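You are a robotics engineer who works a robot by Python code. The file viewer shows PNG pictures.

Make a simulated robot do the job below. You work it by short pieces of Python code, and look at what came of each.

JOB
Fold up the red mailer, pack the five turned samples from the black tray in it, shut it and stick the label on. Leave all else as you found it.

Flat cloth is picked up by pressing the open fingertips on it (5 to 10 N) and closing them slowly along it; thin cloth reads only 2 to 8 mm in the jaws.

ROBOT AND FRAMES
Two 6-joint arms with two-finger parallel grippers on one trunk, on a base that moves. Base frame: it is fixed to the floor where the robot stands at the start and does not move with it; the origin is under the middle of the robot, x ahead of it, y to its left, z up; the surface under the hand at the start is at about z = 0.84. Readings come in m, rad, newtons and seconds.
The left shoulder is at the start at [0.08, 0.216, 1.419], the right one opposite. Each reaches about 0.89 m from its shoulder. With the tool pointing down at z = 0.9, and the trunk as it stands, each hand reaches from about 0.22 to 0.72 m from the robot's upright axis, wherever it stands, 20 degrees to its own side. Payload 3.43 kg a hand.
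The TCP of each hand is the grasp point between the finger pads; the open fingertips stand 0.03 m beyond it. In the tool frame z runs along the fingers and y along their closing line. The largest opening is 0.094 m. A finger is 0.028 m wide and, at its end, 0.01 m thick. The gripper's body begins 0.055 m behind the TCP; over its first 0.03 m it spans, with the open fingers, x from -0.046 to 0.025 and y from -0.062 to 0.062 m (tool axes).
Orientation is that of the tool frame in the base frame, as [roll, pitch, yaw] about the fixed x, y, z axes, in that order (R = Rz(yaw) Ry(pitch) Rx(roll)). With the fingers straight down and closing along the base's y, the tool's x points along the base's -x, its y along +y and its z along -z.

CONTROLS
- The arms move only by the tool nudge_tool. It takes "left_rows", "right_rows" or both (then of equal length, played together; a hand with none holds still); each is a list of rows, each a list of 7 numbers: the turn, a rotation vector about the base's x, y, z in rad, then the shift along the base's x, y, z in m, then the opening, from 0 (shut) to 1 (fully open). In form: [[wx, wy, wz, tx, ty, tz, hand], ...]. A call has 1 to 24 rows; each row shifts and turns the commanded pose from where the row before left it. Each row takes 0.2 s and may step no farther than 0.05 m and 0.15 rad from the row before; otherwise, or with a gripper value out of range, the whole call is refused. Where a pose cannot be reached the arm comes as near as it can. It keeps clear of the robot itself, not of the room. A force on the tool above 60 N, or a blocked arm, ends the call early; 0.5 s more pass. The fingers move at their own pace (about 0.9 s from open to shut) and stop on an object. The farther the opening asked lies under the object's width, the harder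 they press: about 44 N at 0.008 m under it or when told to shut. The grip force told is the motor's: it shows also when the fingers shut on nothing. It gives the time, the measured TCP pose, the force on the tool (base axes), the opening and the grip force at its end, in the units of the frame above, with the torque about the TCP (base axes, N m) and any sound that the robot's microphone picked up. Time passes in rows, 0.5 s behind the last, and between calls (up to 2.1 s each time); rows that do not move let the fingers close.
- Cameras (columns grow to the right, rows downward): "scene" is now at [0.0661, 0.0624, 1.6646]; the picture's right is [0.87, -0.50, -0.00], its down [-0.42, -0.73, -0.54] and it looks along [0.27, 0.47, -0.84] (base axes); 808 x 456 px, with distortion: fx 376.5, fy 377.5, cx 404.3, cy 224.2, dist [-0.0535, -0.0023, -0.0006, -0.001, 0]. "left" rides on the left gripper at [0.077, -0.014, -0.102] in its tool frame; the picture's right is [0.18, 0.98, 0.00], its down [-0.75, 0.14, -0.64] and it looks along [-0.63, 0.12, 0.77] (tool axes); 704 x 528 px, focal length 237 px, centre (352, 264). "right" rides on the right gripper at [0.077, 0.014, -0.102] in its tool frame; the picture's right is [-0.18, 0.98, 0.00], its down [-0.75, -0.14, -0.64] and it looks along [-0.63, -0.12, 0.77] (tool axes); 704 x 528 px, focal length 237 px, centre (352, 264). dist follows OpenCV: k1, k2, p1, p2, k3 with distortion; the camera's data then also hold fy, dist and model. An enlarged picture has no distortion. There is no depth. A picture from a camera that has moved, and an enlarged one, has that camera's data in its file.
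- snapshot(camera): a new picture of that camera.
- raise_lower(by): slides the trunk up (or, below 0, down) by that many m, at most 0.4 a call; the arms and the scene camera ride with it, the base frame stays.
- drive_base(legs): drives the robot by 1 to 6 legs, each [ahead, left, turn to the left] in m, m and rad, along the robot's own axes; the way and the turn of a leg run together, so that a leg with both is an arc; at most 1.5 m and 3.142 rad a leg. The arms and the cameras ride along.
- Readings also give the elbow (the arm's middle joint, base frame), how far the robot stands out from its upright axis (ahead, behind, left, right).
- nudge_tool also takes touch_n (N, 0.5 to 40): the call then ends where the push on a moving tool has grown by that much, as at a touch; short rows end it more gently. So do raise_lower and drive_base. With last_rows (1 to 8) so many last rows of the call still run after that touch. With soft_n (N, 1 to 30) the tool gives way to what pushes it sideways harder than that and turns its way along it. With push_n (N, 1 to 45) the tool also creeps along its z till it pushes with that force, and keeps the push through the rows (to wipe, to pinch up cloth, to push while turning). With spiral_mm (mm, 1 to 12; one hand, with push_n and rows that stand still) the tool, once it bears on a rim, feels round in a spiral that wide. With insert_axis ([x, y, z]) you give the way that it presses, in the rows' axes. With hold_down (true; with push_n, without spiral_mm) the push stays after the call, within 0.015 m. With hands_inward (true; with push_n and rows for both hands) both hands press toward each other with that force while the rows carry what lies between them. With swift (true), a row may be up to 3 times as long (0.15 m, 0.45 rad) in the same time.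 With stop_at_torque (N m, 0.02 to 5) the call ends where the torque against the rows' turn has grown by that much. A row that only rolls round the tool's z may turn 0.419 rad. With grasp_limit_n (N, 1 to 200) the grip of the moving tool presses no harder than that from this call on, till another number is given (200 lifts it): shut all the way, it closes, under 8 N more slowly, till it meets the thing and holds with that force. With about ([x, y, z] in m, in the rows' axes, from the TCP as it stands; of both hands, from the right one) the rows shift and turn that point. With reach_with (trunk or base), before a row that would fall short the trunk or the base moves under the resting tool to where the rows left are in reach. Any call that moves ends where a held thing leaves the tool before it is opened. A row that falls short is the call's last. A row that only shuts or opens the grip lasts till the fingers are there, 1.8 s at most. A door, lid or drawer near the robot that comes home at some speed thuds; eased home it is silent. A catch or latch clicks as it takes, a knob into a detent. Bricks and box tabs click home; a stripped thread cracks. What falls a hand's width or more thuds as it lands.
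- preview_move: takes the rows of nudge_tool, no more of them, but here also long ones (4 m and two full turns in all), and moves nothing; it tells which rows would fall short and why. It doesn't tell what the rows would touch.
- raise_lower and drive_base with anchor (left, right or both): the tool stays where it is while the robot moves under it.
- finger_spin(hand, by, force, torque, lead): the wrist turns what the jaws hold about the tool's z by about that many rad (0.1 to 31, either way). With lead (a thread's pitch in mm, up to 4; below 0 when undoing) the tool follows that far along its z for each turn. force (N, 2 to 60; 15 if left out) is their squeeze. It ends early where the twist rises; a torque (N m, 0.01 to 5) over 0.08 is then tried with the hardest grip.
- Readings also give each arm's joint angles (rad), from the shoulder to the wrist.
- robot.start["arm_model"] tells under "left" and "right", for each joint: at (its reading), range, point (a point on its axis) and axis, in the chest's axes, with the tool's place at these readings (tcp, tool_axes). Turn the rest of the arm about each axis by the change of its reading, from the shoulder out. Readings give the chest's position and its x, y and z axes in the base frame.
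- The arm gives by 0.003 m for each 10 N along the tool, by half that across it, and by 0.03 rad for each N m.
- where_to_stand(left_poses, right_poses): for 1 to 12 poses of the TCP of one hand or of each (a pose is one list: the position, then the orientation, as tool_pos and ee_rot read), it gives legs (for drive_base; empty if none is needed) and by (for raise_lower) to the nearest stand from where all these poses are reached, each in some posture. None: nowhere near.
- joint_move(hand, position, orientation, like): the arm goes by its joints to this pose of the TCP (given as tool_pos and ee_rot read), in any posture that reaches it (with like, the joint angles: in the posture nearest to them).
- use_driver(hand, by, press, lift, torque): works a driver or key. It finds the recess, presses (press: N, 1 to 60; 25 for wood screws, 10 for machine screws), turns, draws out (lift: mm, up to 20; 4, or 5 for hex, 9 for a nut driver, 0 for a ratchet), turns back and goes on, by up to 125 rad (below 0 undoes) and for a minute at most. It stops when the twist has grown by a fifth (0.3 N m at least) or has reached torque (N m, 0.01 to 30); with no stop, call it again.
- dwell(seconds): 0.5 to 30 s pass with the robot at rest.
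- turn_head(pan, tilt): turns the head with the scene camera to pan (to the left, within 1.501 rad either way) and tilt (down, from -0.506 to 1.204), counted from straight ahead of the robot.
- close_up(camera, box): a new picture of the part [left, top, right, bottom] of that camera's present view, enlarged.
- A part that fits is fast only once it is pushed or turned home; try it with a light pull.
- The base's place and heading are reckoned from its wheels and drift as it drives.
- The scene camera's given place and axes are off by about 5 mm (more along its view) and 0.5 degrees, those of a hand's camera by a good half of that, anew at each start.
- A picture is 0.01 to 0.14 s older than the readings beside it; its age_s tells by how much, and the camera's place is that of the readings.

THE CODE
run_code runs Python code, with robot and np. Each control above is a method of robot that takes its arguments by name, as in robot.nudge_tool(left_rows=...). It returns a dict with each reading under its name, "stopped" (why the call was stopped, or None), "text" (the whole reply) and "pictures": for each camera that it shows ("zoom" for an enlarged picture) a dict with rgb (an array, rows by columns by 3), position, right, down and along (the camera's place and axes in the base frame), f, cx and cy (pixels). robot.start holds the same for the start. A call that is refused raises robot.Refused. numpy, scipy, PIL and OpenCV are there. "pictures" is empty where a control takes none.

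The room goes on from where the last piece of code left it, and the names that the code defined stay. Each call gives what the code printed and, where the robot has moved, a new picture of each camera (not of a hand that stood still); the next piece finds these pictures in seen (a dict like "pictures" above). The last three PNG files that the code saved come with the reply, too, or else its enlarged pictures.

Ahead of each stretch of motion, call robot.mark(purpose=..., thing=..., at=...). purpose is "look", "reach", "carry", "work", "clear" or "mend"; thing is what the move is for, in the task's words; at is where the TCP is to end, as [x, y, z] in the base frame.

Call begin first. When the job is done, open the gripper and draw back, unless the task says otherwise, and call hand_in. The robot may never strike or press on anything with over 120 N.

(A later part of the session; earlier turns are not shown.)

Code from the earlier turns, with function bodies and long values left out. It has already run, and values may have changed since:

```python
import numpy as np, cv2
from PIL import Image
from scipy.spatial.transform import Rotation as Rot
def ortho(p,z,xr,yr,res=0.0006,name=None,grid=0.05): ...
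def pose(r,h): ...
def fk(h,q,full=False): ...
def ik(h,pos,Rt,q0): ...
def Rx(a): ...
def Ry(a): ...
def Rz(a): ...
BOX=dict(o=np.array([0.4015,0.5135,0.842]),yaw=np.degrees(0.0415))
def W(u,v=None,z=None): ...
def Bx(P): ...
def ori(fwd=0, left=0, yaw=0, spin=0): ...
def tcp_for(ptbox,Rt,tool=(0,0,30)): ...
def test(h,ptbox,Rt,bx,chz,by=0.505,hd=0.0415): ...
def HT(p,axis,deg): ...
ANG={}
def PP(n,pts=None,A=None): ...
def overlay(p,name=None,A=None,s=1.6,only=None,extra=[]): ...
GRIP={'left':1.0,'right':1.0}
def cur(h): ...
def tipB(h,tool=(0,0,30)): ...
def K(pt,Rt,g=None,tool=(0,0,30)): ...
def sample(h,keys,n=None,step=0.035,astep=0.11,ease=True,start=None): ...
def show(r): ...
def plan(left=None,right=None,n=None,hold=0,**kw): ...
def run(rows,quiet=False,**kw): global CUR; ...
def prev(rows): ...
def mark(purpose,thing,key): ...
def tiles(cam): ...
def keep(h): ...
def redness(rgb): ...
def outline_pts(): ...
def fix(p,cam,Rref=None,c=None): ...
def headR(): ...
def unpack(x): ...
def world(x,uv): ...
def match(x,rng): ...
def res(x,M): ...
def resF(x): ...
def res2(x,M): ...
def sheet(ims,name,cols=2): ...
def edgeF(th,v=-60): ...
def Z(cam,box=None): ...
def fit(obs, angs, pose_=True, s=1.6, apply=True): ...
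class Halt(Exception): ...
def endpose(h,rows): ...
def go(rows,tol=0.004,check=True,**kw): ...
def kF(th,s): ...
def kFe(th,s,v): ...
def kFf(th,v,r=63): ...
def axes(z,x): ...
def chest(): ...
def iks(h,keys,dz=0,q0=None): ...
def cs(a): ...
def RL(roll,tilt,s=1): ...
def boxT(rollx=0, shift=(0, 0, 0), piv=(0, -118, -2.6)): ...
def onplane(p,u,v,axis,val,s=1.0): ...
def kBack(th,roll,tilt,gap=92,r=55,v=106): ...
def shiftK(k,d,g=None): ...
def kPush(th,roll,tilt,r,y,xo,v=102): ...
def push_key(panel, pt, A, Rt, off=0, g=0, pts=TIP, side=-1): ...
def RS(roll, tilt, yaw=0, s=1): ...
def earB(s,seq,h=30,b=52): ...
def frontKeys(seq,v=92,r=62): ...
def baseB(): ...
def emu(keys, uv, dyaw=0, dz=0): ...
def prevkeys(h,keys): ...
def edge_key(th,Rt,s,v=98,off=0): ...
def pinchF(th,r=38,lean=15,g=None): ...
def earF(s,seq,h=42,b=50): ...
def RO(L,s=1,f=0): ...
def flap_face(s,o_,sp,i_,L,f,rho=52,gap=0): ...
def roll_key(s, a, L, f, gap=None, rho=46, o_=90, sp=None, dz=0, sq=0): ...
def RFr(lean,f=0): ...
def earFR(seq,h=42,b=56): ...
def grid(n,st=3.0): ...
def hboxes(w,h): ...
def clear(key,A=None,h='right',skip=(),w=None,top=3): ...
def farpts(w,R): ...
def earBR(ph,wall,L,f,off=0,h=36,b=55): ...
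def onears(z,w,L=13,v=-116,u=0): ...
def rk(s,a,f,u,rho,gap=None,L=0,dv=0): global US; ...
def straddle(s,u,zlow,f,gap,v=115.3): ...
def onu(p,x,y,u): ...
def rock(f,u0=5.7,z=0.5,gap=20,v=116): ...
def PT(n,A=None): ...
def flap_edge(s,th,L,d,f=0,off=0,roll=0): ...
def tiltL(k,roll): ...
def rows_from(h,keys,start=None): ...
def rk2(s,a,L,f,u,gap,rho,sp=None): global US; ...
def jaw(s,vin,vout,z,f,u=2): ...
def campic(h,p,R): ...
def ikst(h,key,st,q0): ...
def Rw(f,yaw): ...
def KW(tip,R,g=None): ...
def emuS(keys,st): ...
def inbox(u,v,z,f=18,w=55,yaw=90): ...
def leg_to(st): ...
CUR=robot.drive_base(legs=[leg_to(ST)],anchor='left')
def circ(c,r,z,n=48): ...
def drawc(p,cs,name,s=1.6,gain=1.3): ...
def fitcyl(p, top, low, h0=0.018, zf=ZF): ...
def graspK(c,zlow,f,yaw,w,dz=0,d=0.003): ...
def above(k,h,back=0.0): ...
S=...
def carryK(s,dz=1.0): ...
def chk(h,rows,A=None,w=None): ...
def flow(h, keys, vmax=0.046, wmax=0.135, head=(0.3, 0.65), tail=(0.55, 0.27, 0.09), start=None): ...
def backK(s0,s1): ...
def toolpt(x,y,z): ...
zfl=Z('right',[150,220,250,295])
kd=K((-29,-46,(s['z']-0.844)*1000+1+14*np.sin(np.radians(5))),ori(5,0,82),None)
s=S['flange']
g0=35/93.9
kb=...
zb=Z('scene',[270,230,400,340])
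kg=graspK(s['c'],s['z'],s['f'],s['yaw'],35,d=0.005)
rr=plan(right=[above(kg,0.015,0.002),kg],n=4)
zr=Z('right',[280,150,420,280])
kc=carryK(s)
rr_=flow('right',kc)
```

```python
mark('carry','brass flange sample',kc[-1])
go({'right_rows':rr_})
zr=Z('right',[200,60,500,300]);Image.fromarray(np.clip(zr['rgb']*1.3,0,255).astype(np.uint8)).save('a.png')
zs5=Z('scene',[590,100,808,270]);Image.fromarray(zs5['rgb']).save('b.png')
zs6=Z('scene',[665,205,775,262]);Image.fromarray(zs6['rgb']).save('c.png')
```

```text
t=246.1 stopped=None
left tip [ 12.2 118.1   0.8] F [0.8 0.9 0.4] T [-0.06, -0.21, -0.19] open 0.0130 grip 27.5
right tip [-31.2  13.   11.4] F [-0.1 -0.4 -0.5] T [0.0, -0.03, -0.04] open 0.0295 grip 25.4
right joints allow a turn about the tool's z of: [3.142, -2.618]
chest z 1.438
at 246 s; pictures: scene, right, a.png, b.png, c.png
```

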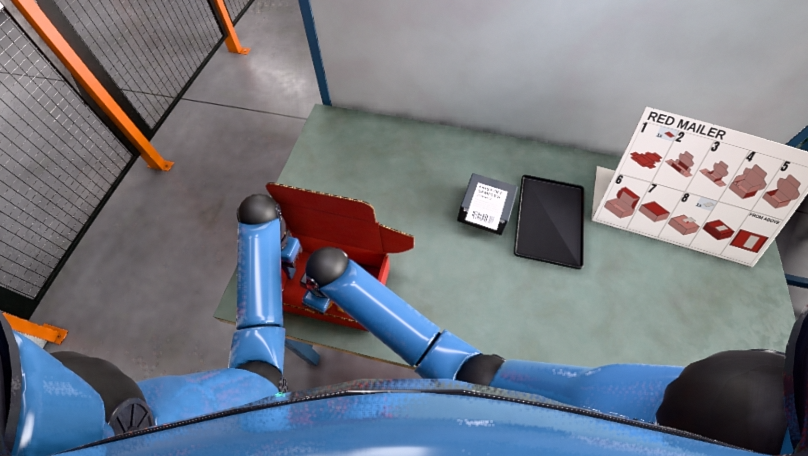

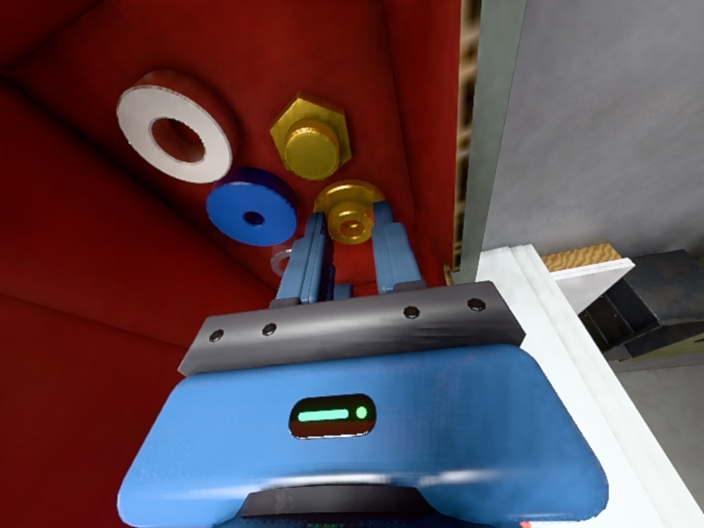

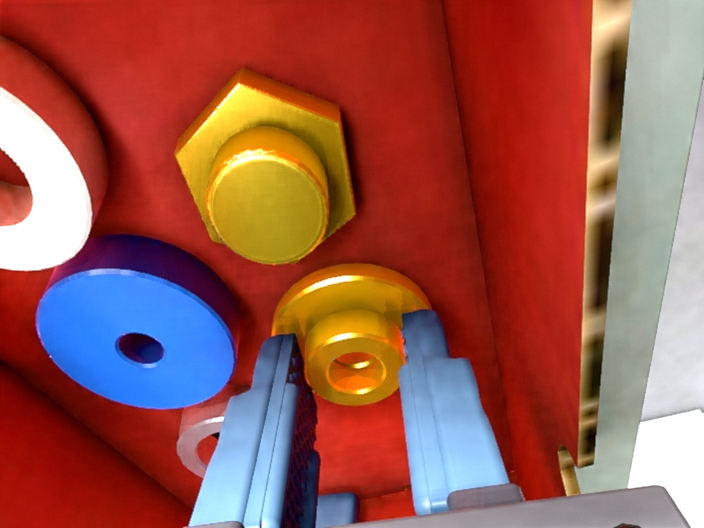

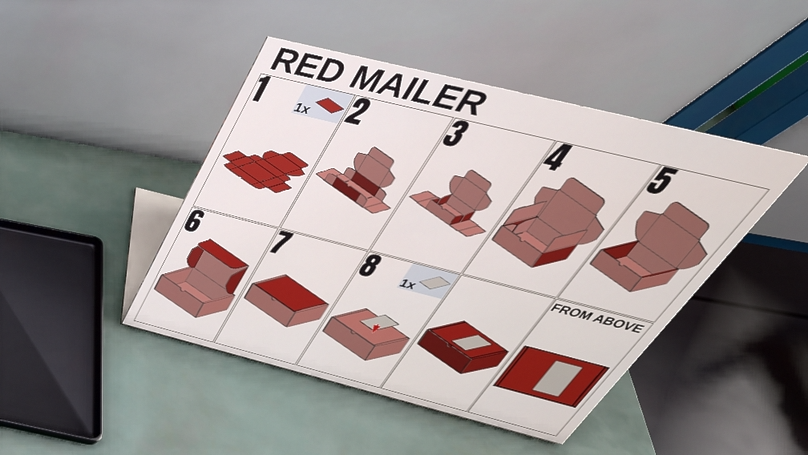

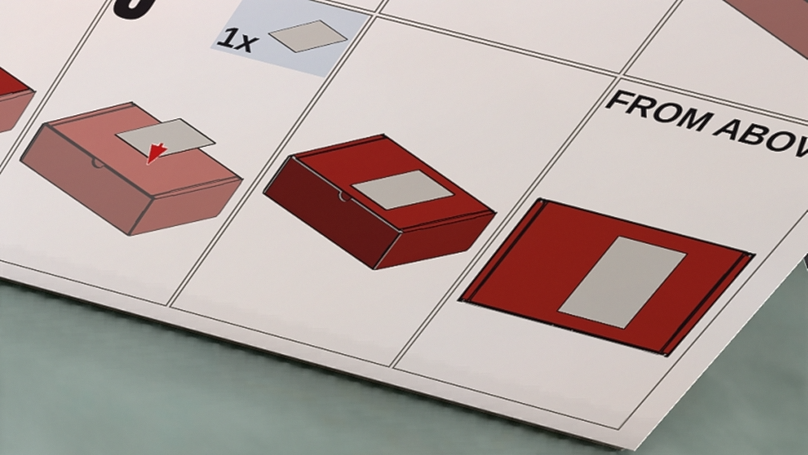

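```python
H=cv2.getPerspectiveTransform(np.float32([(541,198),(755,254),(668,357),(458,301)]),np.float32([(78.5,119.3),(78.5,-119.3),(-78.5,-119.3),(-78.5,119.3)]))
LB=cv2.perspectiveTransform(np.float32([[(618,236),(687,254),(626,329),(557,311)]]),H)[0];print('label on sheet',np.round(LB,1),LB.mean(0))
def panelK(panel,pt,zd,xd,A,g=None,back=0,side=0):
    AA=dict(ANG);AA.update(A);T=PT(panel,AA);zd=np.array(zd,float);xd=np.array(xd,float)
    Rb=T[:3,:3]@np.c_[xd,np.cross(zd,xd),zd];P=PP(panel,[(pt[0],pt[1],-1.3+side)],AA)[0]-Rb[:,2]*back
    return K(P,Rz(BOX['yaw'])@Rb,g)
def dustK(s,ph,lid,gam=45,w=None,back=0,depth=44,side=0,wall=None):
    c,sn=cs(gam);n='dL' if s>0 else 'dR';pt=(272.5-depth*c,s*(175.8-depth*sn))
    A={n:ph,'lid':lid};A.update({} if wall is None else {'back':wall})
    return panelK(n,pt,(-c,-s*sn,0),(-sn,s*c,0),A,None if w is None else w/93.9,back,side)
def tuckK(ph,lid,gam=45,w=None,back=0,depth=44,side=0):
    c,sn=cs(gam);pt=(371-depth*c,-97+depth*sn)
    return panelK('tuck',pt,(-c,sn,0),(-sn,-c,0),{'tuck':ph,'lid':lid},None if w is None else w/93.9,back,side)
BOX['o']=BOX['o']+Rz(BOX['yaw'])@np.array([0,1.5,0])/1000
ANG.update(tuck=0,dL=0,dR=0)
o=W(-530,0,0);ST2=(o[0],o[1],BOX['yaw'],1.438);print(ST2)
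x,y,hd=CUR['robot x, y, heading'];ST1=(x,y,np.degrees(hd),1.438)
kp=tuckK(0,14,back=70,w=45)
q=CUR['right_joint angles'];ql=CUR['left_joint angles']
for a in(0,.33,.66,1):
    st=tuple(np.array(ST1)*(1-a)+a*np.array(ST2));q,e=ikst('right',kp,st,q);ql,el=ikst('left',(*cur('left'),0),st,ql);print(a,np.round(q,2),round(e,3),np.round(ql,2),round(el,3))
for ph in(0,35,70,100):
    k=tuckK(ph,14,w=7);q,e=ikst('right',k,ST2,q);print('tuck',ph,np.round(Bx(k[0])),np.round(q,2),round(e,3),clear(k,{'tuck':ph,'lid':14},skip=('tuck',),top=2))
for s_,h in((-1,'right'),(1,'left')):
    q=[0,0.5,0,1.2,-s_*0.7,-1.5,s_*1.5]
    for ph,lid in((0,14),(45,16),(92,19),(92,33),(92,46)):
        k=dustK(s_,ph,lid,w=7);q,e=ikst(h,k,ST2,q);print(h,ph,lid,np.round(Bx(k[0])),np.round(q,2),round(e,3),clear(k,{'tuck':56,'lid':lid,'dL':ph,'dR':ph},h,skip=('dL','dR'),top=3))
```

```text
label on sheet [[ 56.4  19.5]
 [ 56.5 -57.5]
 [-57.3 -58.9]
 [-57.7  18.9]] [ -0.5135822 -19.499699 ]
(np.float64(-0.10897128193881012), np.float64(0.5223659751329761), np.float64(3.800762723497549), 1.438)
0 [-0.36  0.11  0.    2.41  0.58 -1.86 -0.68] 0.0 [ 0.14  0.08  0.    1.61 -0.04 -1.79 -0.38] 0.0
0.33 [-0.11  0.19  0.    2.28  0.78 -1.95 -0.86] 0.0 [-0.01  0.13  0.    1.53 -0.01 -1.78 -0.15] 0.0
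0.66 [ 0.05  0.33  0.    2.07  0.89 -2.01 -1.04] 0.005 [-0.12  0.25  0.    1.38  0.01 -1.75  0.05] 0.0
1 [ 0.14  0.51  0.    1.75  0.92 -2.01 -1.24] 0.022 [-0.2   0.42  0.    1.12  0.03 -1.66  0.2 ] 0.0
tuck 0 [ 54. -87. 280.] [ 0.03  0.46  0.    1.67  0.84 -1.88 -1.29] 0.0 [(25.9, 'lid', 'f-tip'), (45.3, 'dR', 'f+tip')]
tuck 35 [ 23. -87. 265.] [ 0.04  0.13  0.    1.98  0.82 -1.44 -1.75] 0.0 [(25.7, 'lid', 'f+tip'), (44.2, 'dR', 'f+tip')]
tuck 70 [  7. -87. 235.] [ 0.05 -0.11  0.    1.9   1.21 -0.92 -2.6 ] 0.0 [(25.2, 'lid', 'f+tip'), (41.7, 'dR', 'f+tip')]
tuck 100 [  8. -87. 206.] [ 0.02 -0.13  0.    1.84  1.39 -0.78 -3.  ] 0.325 [(22.2, 'lid', 'f+tip'), (38.1, 'dR', 'f+tip')]
right 0 14 [  69. -166.  183.] [ 0.19  0.45  0.    1.38  0.82 -1.77 -1.63] 0.0 [(26.2, 'lid', 'f-tip'), (59.0, 'tuck', 'f-tip'), (80.2, 'sR', 'f+tip')]
right 45 16 [  25. -149.  175.] [ 0.1  -0.    0.    1.9   0.64 -1.22 -0.95] 0.0 [(26.0, 'lid', 'f+tip'), (38.1, 'tuck', 'motor'), (66.9, 'sR', 'f+tip')]
right 92 19 [   3. -106.  167.] [-0.39 -0.14  0.    1.97 -0.46 -0.9   0.54] 0.0 [(8.6, 'tuck', 'motor'), (25.1, 'lid', 'f+tip'), (61.1, 'iR', 'f-tip')]
right 92 33 [ -16. -106.  145.] [-0.45 -0.25  0.    1.85 -0.93 -0.58  1.01] 0.0 [(8.6, 'tuck', 'motor'), (25.1, 'lid', 'f+tip'), (43.8, 'front', 'cam')]
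right 92 46 [ -29. -106.  121.] [-0.49 -0.26  0.    1.64 -1.76 -0.52  1.85] 0.0 [(8.6, 'tuck', 'motor'), (22.7, 'oR', 'palm'), (23.5, 'front', 'palm')]
left 0 14 [ 69. 166. 183.] [ 0.19  0.45  0.    1.37  0.82 -1.77 -1.63] 0.0 [(26.2, 'lid', 'f+tip'), (59.0, 'tuck', 'f+tip'), (80.1, 'sL', 'f-tip')]
left 45 16 [ 25. 149. 175.] [ 0.1  -0.    0.    1.9   0.64 -1.22 -0.95] 0.0 [(26.0, 'lid', 'f-tip'), (38.1, 'tuck', 'motor'), (66.8, 'sL', 'f-tip')]
left 92 19 [  3. 106. 167.] [-0.39 -0.14  0.    1.97 -0.46 -0.9   0.54] 0.0 [(8.6, 'tuck', 'motor'), (25.1, 'lid', 'f-tip'), (61.1, 'iL', 'f+tip')]
left 92 33 [-16. 106. 145.] [-0.45 -0.25  0.    1.85 -0.93 -0.58  1.01] 0.0 [(8.6, 'tuck', 'motor'), (25.1, 'lid', 'f-tip'), (43.8, 'front', 'cam')]
left 92 46 [-29. 106. 121.] [-0.49 -0.26  0.    1.64 -1.76 -0.52  1.85] 0.0 [(8.6, 'tuck', 'motor'), (22.7, 'oL', 'palm'), (23.5, 'front', 'palm')]
at 246 s; pictures: none, as the robot has not moved
```

```python
for D,dv in((510,0),(530,0),(530,-30)):
    o=W(-D,dv,0);st=(o[0],o[1],BOX['yaw'],1.438)
    for gam in(42,48,54):
        q=[0.1,0.4,0,1.7,0.9,-1.9,-1.2];out=[]
        for k in(tuckK(0,14,gam,back=58),tuckK(0,14,gam),tuckK(30,16,gam),tuckK(60,16,gam),tuckK(84,16,gam),tuckK(55,16,gam,back=60)):
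            q,e=ikst('right',k,st,q);out.append((round(q[1],2),round(q[5],2),round(q[6],2)))
        print(D,dv,gam,[tuple(map(float,x)) for x in out])
for gam in(38,42,45):
    for tk in(45,52): print(gam,tk,clear(dustK(-1,92,19,gam,w=7),{'tuck':tk,'lid':19,'dR':92},'right',skip=('dR',),top=2),clear(dustK(-1,90,46,gam,w=22,back=0),{'tuck':tk,'lid':46,'dR':90},'right',skip=('dR',),top=3))
```

```text
510 0 42 [(0.45, -2.01, -1.22), (0.42, -1.92, -1.26), (0.08, -1.5, -1.67), (-0.16, -0.96, -2.31), (-0.21, -0.76, -3.0), (-0.22, -1.2, -2.22)]
510 0 48 [(0.45, -2.01, -1.23), (0.41, -1.88, -1.28), (0.1, -1.51, -1.72), (-0.13, -1.07, -2.4), (-0.17, -0.91, -3.0), (-0.17, -1.3, -2.29)]
510 0 54 [(0.44, -1.96, -1.26), (0.4, -1.84, -1.3), (0.11, -1.52, -1.78), (-0.09, -1.17, -2.46), (-0.13, -1.05, -3.0), (-0.11, -1.39, -2.34)]
530 0 42 [(0.51, -2.01, -1.24), (0.47, -1.9, -1.28), (0.14, -1.49, -1.67), (-0.11, -0.96, -2.31), (-0.16, -0.76, -3.0), (-0.17, -1.19, -2.2)]
530 0 48 [(0.5, -1.98, -1.26), (0.46, -1.86, -1.3), (0.15, -1.5, -1.73), (-0.07, -1.06, -2.39), (-0.12, -0.91, -3.0), (-0.12, -1.28, -2.28)]
530 0 54 [(0.49, -1.94, -1.29), (0.45, -1.82, -1.33), (0.16, -1.51, -1.79), (-0.03, -1.17, -2.46), (-0.08, -1.05, -3.0), (-0.06, -1.37, -2.34)]
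530 -30 42 [(0.51, -1.99, -1.2), (0.47, -1.86, -1.24), (0.14, -1.44, -1.62), (-0.11, -0.89, -2.24), (-0.16, -0.66, -3.0), (-0.18, -1.11, -2.14)]
530 -30 48 [(0.49, -1.95, -1.22), (0.46, -1.82, -1.27), (0.15, -1.44, -1.69), (-0.08, -0.99, -2.35), (-0.12, -0.81, -3.0), (-0.13, -1.2, -2.23)]
530 -30 54 [(0.48, -1.9, -1.26), (0.44, -1.78, -1.29), (0.16, -1.45, -1.75), (-0.04, -1.09, -2.43), (-0.08, -0.95, -3.0), (-0.08, -1.3, -2.31)]
38 45 [(16.1, 'tuck', 'motor'), (28.0, 'lid', 'f+tip')] [(16.8, 'tuck', 'motor'), (20.6, 'sR', 'f-tip'), (20.8, 'oR', 'f-tip')]
38 52 [(7.5, 'tuck', 'motor'), (28.0, 'lid', 'f+tip')] [(8.2, 'tuck', 'motor'), (20.6, 'sR', 'f-tip'), (20.8, 'oR', 'f-tip')]
42 45 [(19.8, 'tuck', 'motor'), (26.2, 'lid', 'f+tip')] [(20.4, 'tuck', 'motor'), (23.5, 'sR', 'f-tip'), (23.7, 'oR', 'f-tip')]
42 52 [(11.1, 'tuck', 'motor'), (26.2, 'lid', 'f+tip')] [(11.7, 'tuck', 'motor'), (23.5, 'sR', 'f-tip'), (23.7, 'oR', 'f-tip')]
45 45 [(22.4, 'tuck', 'motor'), (25.1, 'lid', 'f+tip')] [(22.9, 'oR', 'palm'), (22.9, 'tuck', 'motor'), (23.6, 'front', 'palm')]
45 52 [(13.6, 'tuck', 'motor'), (25.1, 'lid', 'f+tip')] [(14.2, 'tuck', 'motor'), (22.9, 'oR', 'palm'), (23.6, 'front', 'palm')]
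at 246 s; pictures: none, as the robot has not moved
```

```python
kw_=tuckK(0,14,52,back=62,w=46);tipw=Bx(kw_[0]+kw_[1]@[0,0,.03]);print(np.round(tipw))
kw_=K(tipw,Rz(BOX['yaw'])@Ry(-8)@Rz(-BOX['yaw'])@kw_[1],46/93.9)
g0=39/93.9;GRIP['right']=g0
kb=[K((-30,8,60),ori(15,0,82),g0),K((-25,-25,125),ori(22,0,82),g0),K((0,-95,215),ori(38,0,78),g0),kw_]
rr_=[[0,0,0,0,0,0,g0]]+flow('right',kb,head=(0.35,0.7),tail=(0.6,0.25));print(len(rr_),chk('right',rr_));iks('right',kb)
o=W(-520,-15,0);ST2=(o[0],o[1],BOX['yaw'],1.438);q=[-0.3,0.1,0,2.3,0.6,-1.8,-0.7]
for a in(0,.33,.66,1):
    st=tuple(np.array(ST1)*(1-a)+a*np.array(ST2));q,e=ikst('right',kw_,st,q);print(a,np.round(q,2),round(e,3))
mark('reach','tuck flap of the red mailer',kw_)
go({'right_rows':rr_})
zb=Z('scene',[270,230,400,340]);overlay(zb,'c.png')
```

```text
[  51. -111.  301.]
12 [(0, 7.8, 'base', 'f-tip'), (1, 10.1, 'front', 'f+'), (2, 13.0, 'front', 'f+'), (9, 10.3, 'tuck', 'f-tip')]
   right [-31.   0.  89.] [-0.91  0.22  0.    1.58  0.07 -1.55 -0.28] 0.0
   right [-27. -36. 153.] [-0.84  0.11  0.    1.91  0.13 -1.66 -0.32] 0.0
   right [  -4. -113.  239.] [-0.61 -0.07  0.    2.32  0.31 -1.65 -0.39] 0.0
   right [  46. -135.  319.] [-0.35 -0.02  0.    2.42  0.59 -1.61 -0.85] 0.0
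0 [-0.34 -0.02  0.    2.42  0.6  -1.61 -0.85] 0.0
0.33 [-0.1   0.07  0.    2.3   0.82 -1.74 -1.03] 0.0
0.66 [ 0.06  0.22  0.    2.1   0.95 -1.84 -1.18] 0.0
1 [ 0.14  0.41  0.    1.81  1.01 -1.89 -1.35] 0.0
t=250.0 stopped=None
left tip [ 12.  116.5   0.8] F [2.3 1.  1.5] T [-0.03, 0.49, 0.01] open 0.0130 grip 27.4
right tip [  52.8 -110.9  301.3] F [0.4 0.3 0.6] T [0.01, -0.01, 0.0] open 0.0463 grip 0.1
right joints allow a turn about the tool's z of: [3.84, -2.094]
chest z 1.438
at 250 s; pictures: scene, right, c.png
```

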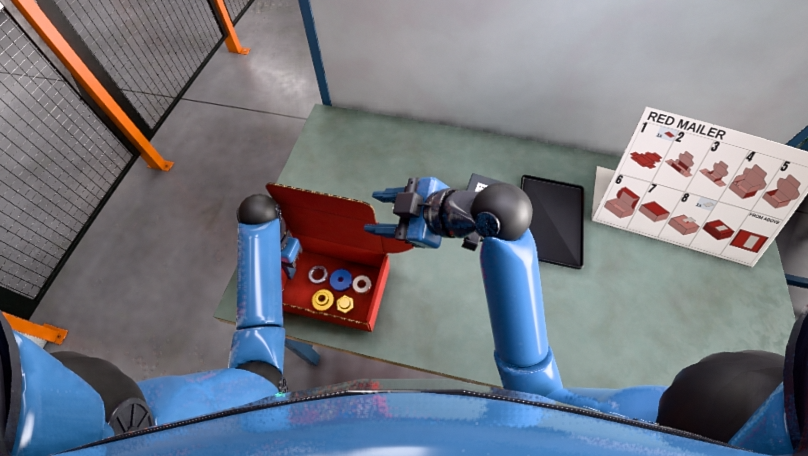

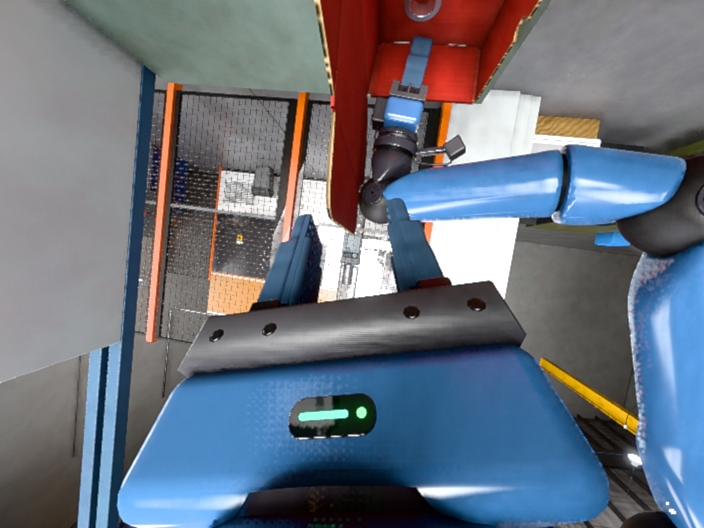

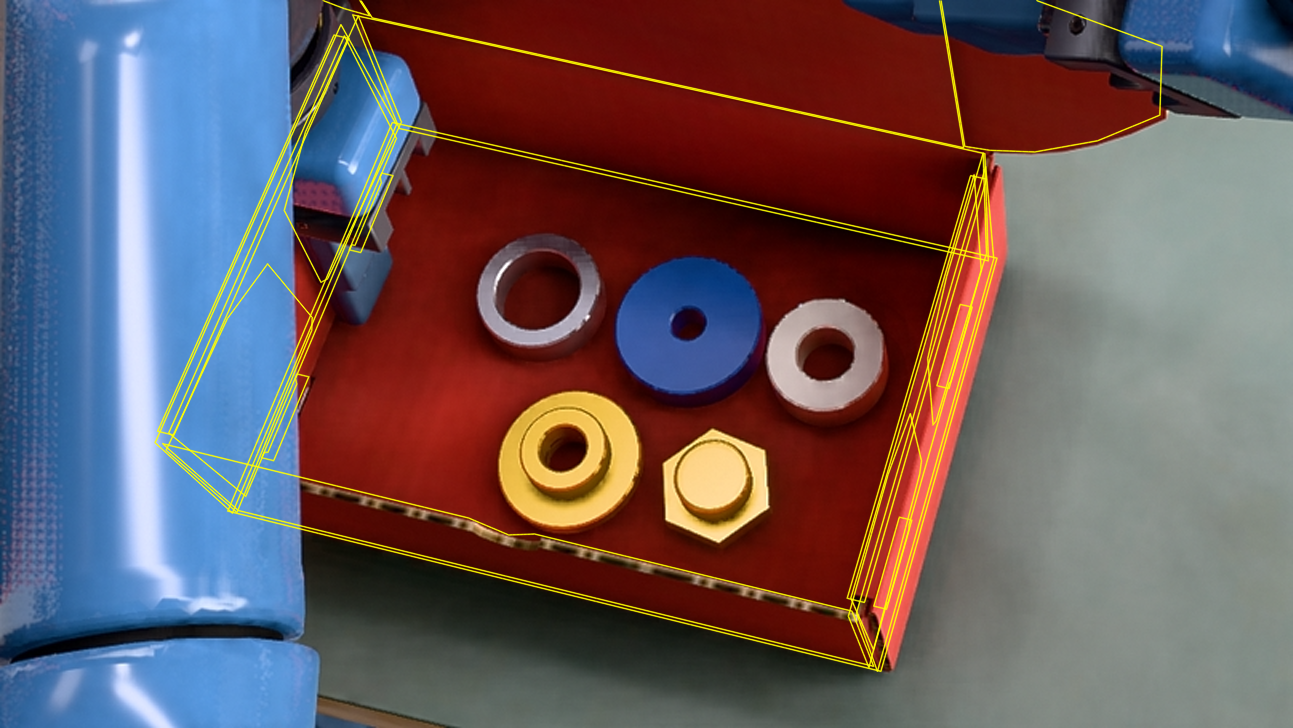

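```python
print(leg_to(ST2))
robot.mark(purpose='reach',thing='flaps of the red mailer lid',at=[float(a) for a in cur('right')[0]])
CUR=robot.drive_base(legs=[leg_to(ST2)],anchor='both');show(CUR);print(CUR['robot x, y, heading'],ST2)
p1=Z('scene',[300,130,530,290]);overlay(p1,'a.png')
p3=Z('left');overlay(p3,'c.png')
p2=Z('right');overlay(p2,'b.png')
```

```text
[-0.14615289139657545, 0.25801429282776983, -0.2366641763879009]
t=256.5 stopped=None
left tip [ 15.  107.9   0.8] F [-0.3  0.5  0.6] T [0.05, -0.13, -0.04] open 0.0130 grip 27.4
right tip [  54.1 -116.4  302.9] F [-0.1  1.2 -0.8] T [-0.03, 0.03, 0.01] open 0.0463 grip 0.0
the left wrist leant on something, up to 10 N
chest z 1.437
[-0.0972, 0.5049, 0.053] (np.float64(-0.09799896833172672), np.float64(0.5080618381751651), np.float64(3.800762723497549), 1.438)
at 257 s; pictures: scene, right, left, a.png, c.png, b.png
```

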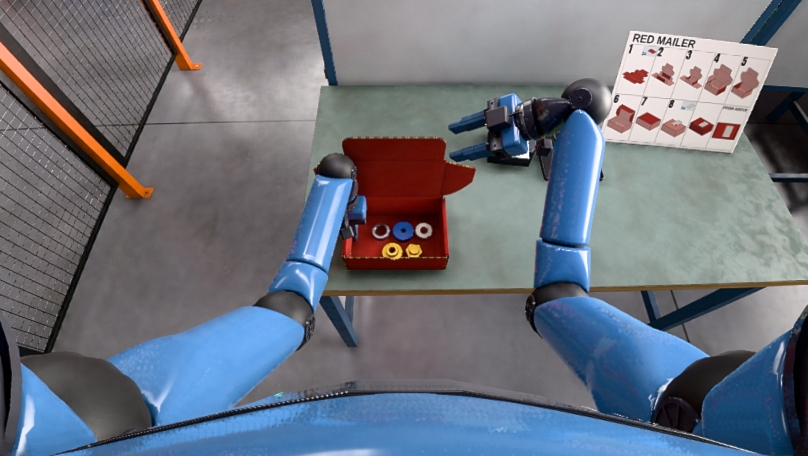

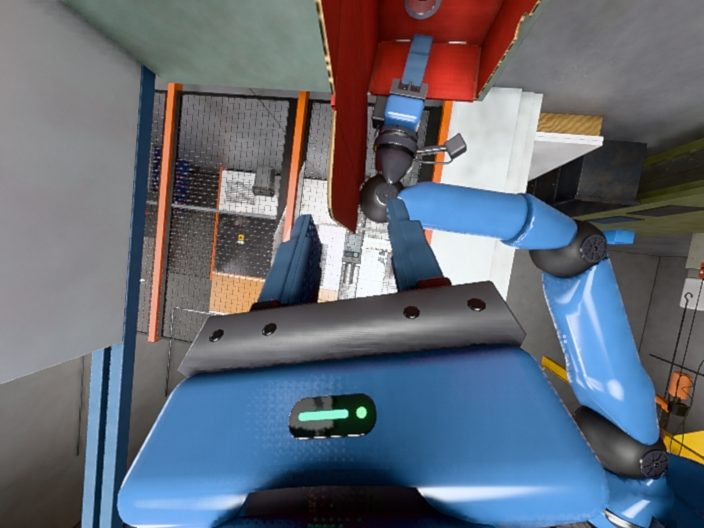

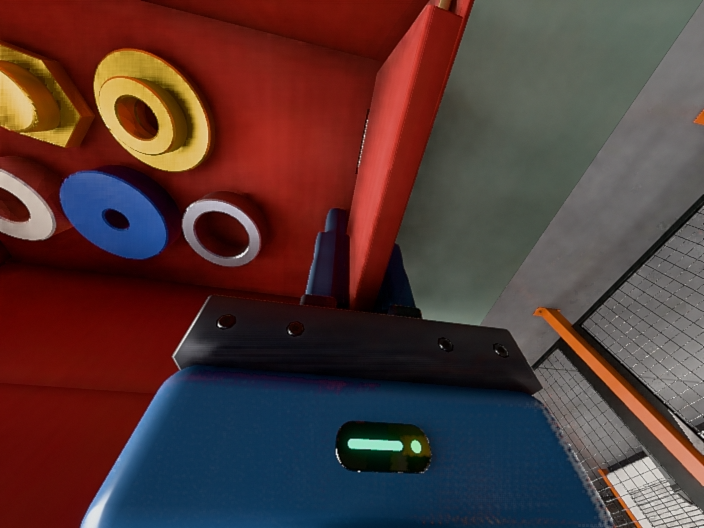

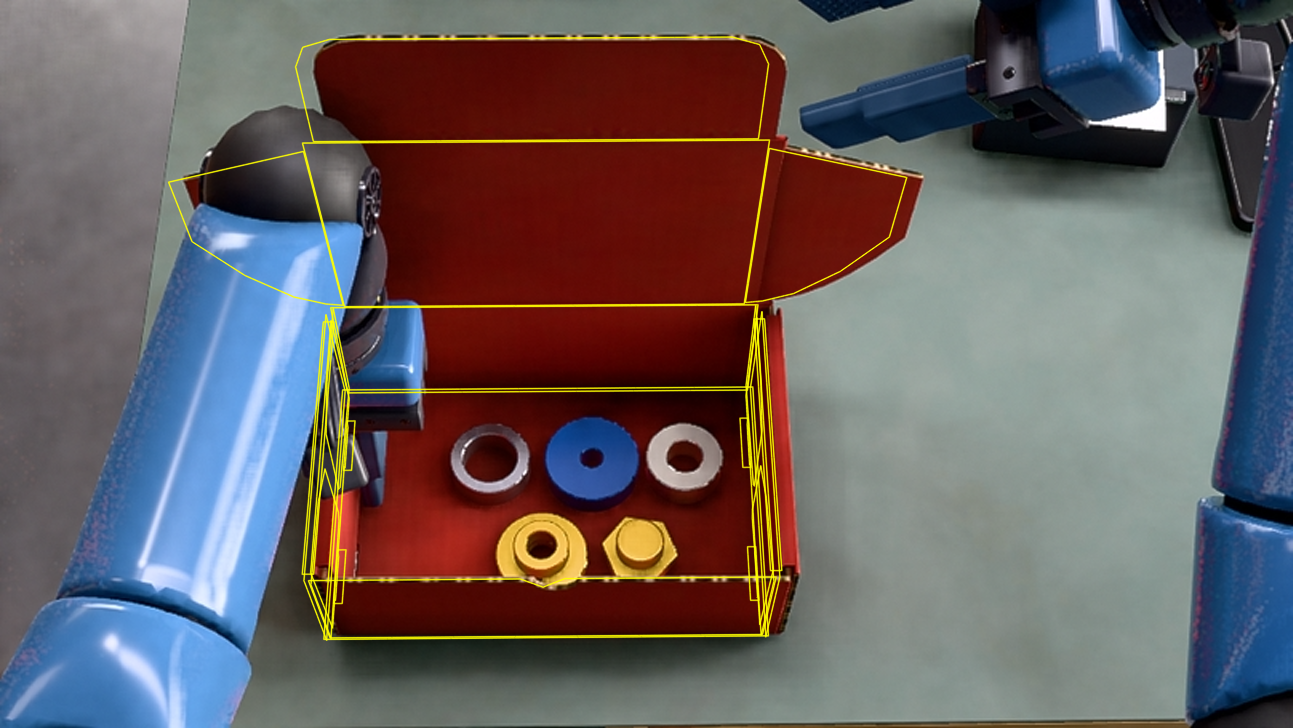

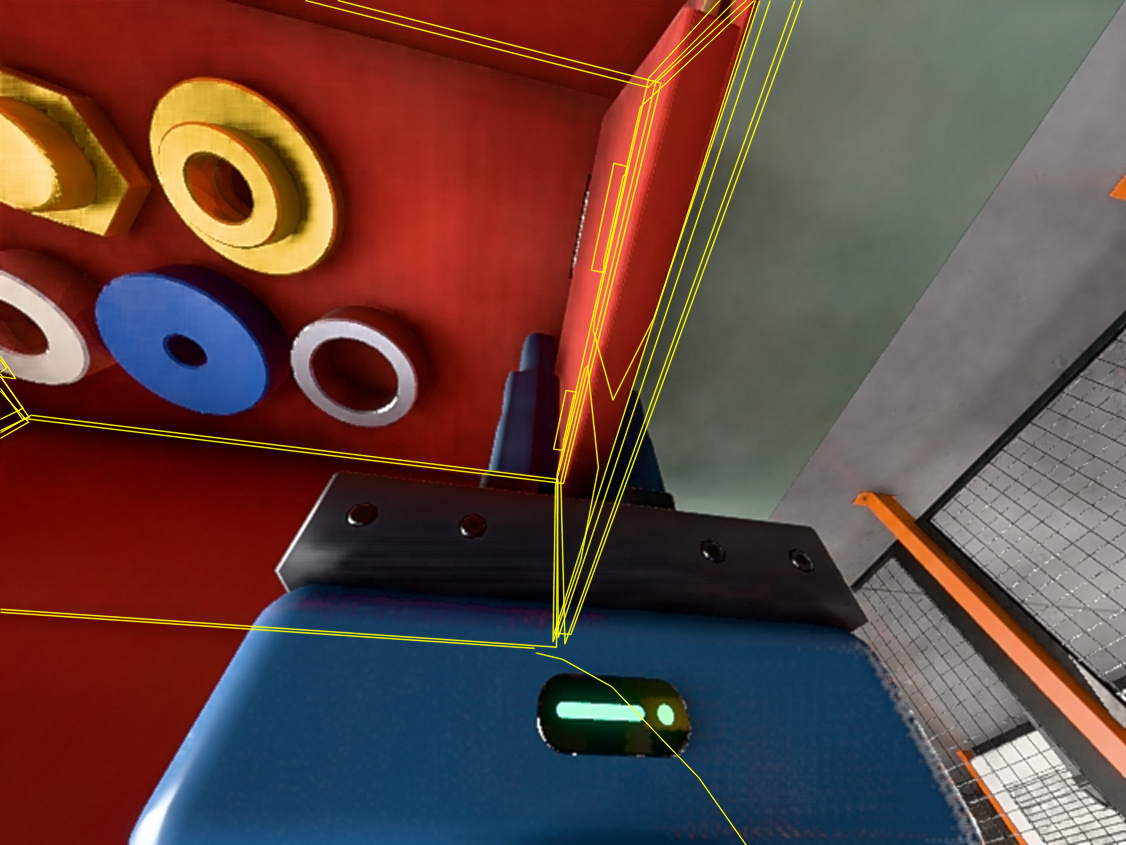

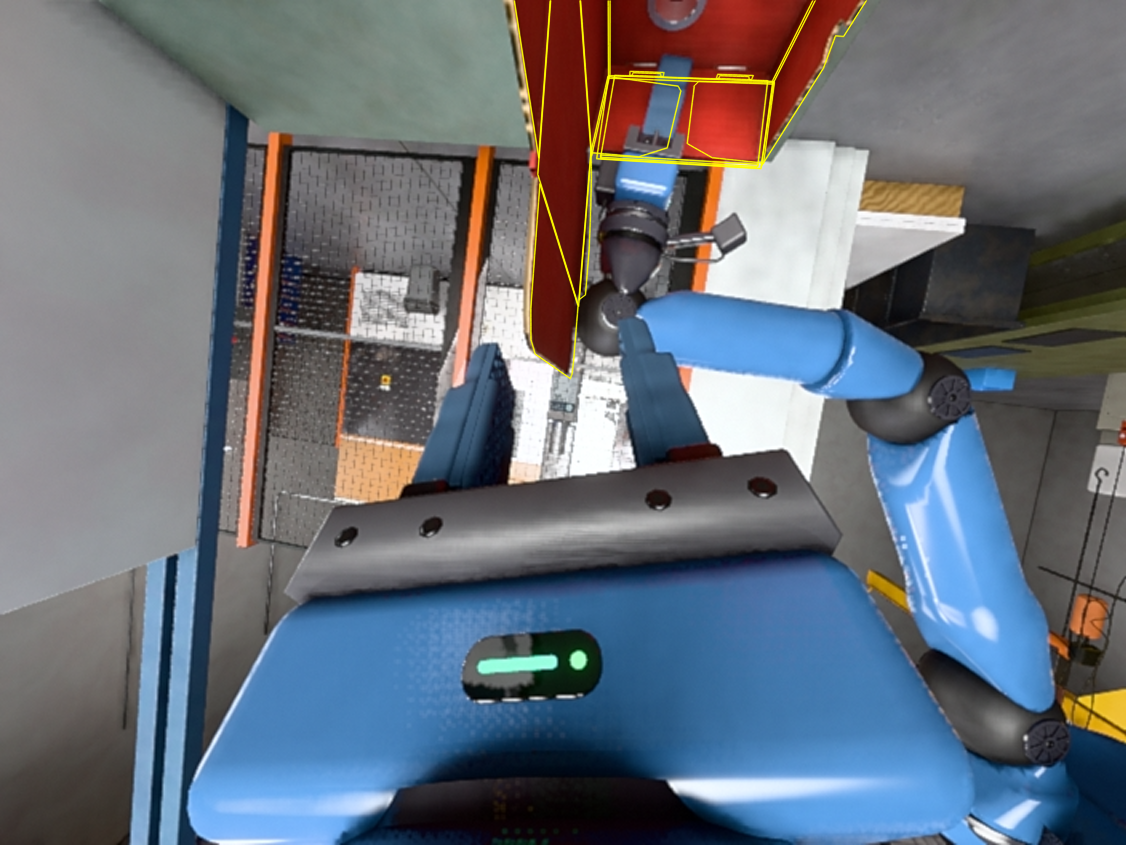

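```python
BOX['o']=BOX['o']+Rz(BOX['yaw'])@np.array([2.8,-8.3,0])/1000
obs=[(p1,186,175,'dL',(272.5,175.8,0)),(p1,923,176,'dR',(272.5,-175.8,0)),(p1,552,587,'front',(-144,0,-1.3)),(p1,790,576,'front',(-154.5,-115,-1.3)),(p1,781,634,'base',(-77,-117,-2)),(p1,338,636,'base',(-77,117,-2)),(p1,772,302,'back',(154.5,-115,0)),(p1,786,138,'lid',(303,-107.5,0)),(p3,609,97,'base',(-75.7,111,0))]
fit(obs,['front','back','lid'],apply=True);print(BOX,tipB('left'))
overlay(p1,'a.png')
g1=27/93.9
kpl=dustK(1,0,12,42,w=40,back=62)
kl=[K((10,116,25),ori(-2,0),g1),K((0,117,65),ori(6,0),g1),K((-8,128,105),ori(12,-8,spin=-12),g1),K((5,178,160),ori(12,-28,spin=-52),0.38),K((38,200,200),ori(10,-39,spin=-82),40/93.9),kpl]
print(np.round(Bx(kpl[0]+kpl[1]@[0,0,.03])),np.round(Rot.from_matrix(kpl[1]@kl[-2][1].T).magnitude(),2))
GRIP['left']=g1
rl=[[0,0,0,0,0,0,g1]]+flow('left',kl,head=(0.3,0.6),tail=(0.6,0.25));print(len(rl),chk('left',rl,{'lid':14}));iks('left',kl);prev({'left_rows':rl})
```

```text
shift [-0.46  1.02 -0.51] {'front': np.float64(88.2), 'back': np.float64(84.4), 'lid': np.float64(8.8)} res [0.2 0.1 2.  0.8 1.6 1.  0.1 0.1 1. ]
{'o': array([0.42274215, 0.55042092, 0.844     ]), 'yaw': np.float64(3.290902954306286)} [ 11.6 115.3   0.8]
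[ 70. 188. 206.] 0.23
18 [(0, -23.7, 'tuck', 'wrist'), (1, -17.0, 'tuck', 'wrist'), (2, 3.1, 'tuck', 'wrist'), (3, 7.3, 'iL', 'f-tip'), (4, 13.2, 'iL', 'f-tip')]
   left [ 11. 116.  55.] [-0.18  0.31  0.    1.38  0.01 -1.72  0.18] 0.0
   left [ -3. 117.  95.] [-0.19  0.2   0.    1.66 -0.02 -1.75  0.19] 0.0
   left [-14. 132. 134.] [-0.1   0.12  0.    1.87  0.12 -1.76 -0.06] 0.0
   left [ -1. 192. 186.] [ 0.22  0.2   0.    1.86  0.55 -1.89 -0.85] 0.0
   left [ 33. 219. 223.] [ 0.32  0.36  0.    1.69  0.77 -1.96 -1.36] 0.0
   left [ 68. 208. 229.] [ 0.29  0.49  0.    1.47  0.81 -1.97 -1.58] 0.0
18 rows: every row is in reach
at 257 s; pictures: scene, a.png
```

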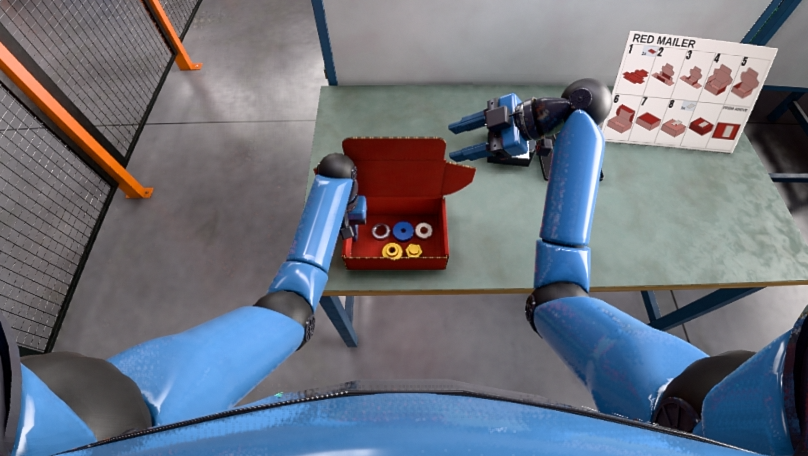

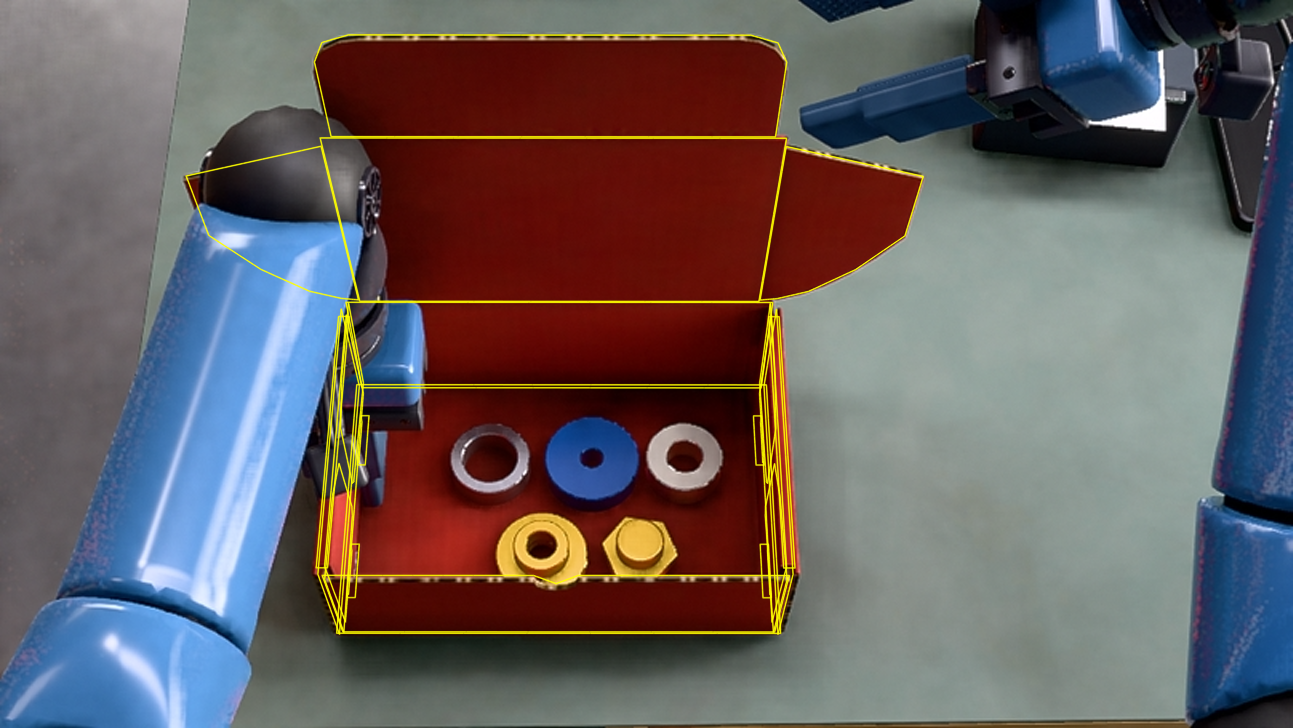

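```python
kl[-1]=dustK(1,0,14,44,w=44,back=60)
rl=[[0,0,0,0,0,0,g1]]+flow('left',kl,head=(0.3,0.6),tail=(0.6,0.25))
mark('reach','left dust flap of the red mailer',kl[-1])
go({'left_rows':rl})
p1=Z('scene',[290,120,530,290]);overlay(p1,'a.png')
p3=Z('left');overlay(p3,'c.png')
p2=Z('right');overlay(p2,'b.png')
```

```text
t=261.0 stopped=None
left tip [ 66.2 187.8 203.5] F [-0.6  0.2 -0.2] T [-0.03, -0.02, -0.01] open 0.0434 grip 0.0
right tip [  52.5 -108.5  302.8] F [ 0.5  0.3 -1. ] T [0.03, 0.0, -0.03] open 0.0463 grip 0.1
left joints allow a turn about the tool's z of: [1.396, -4.538]
chest z 1.437
at 261 s; pictures: scene, left, a.png, c.png, b.png
```

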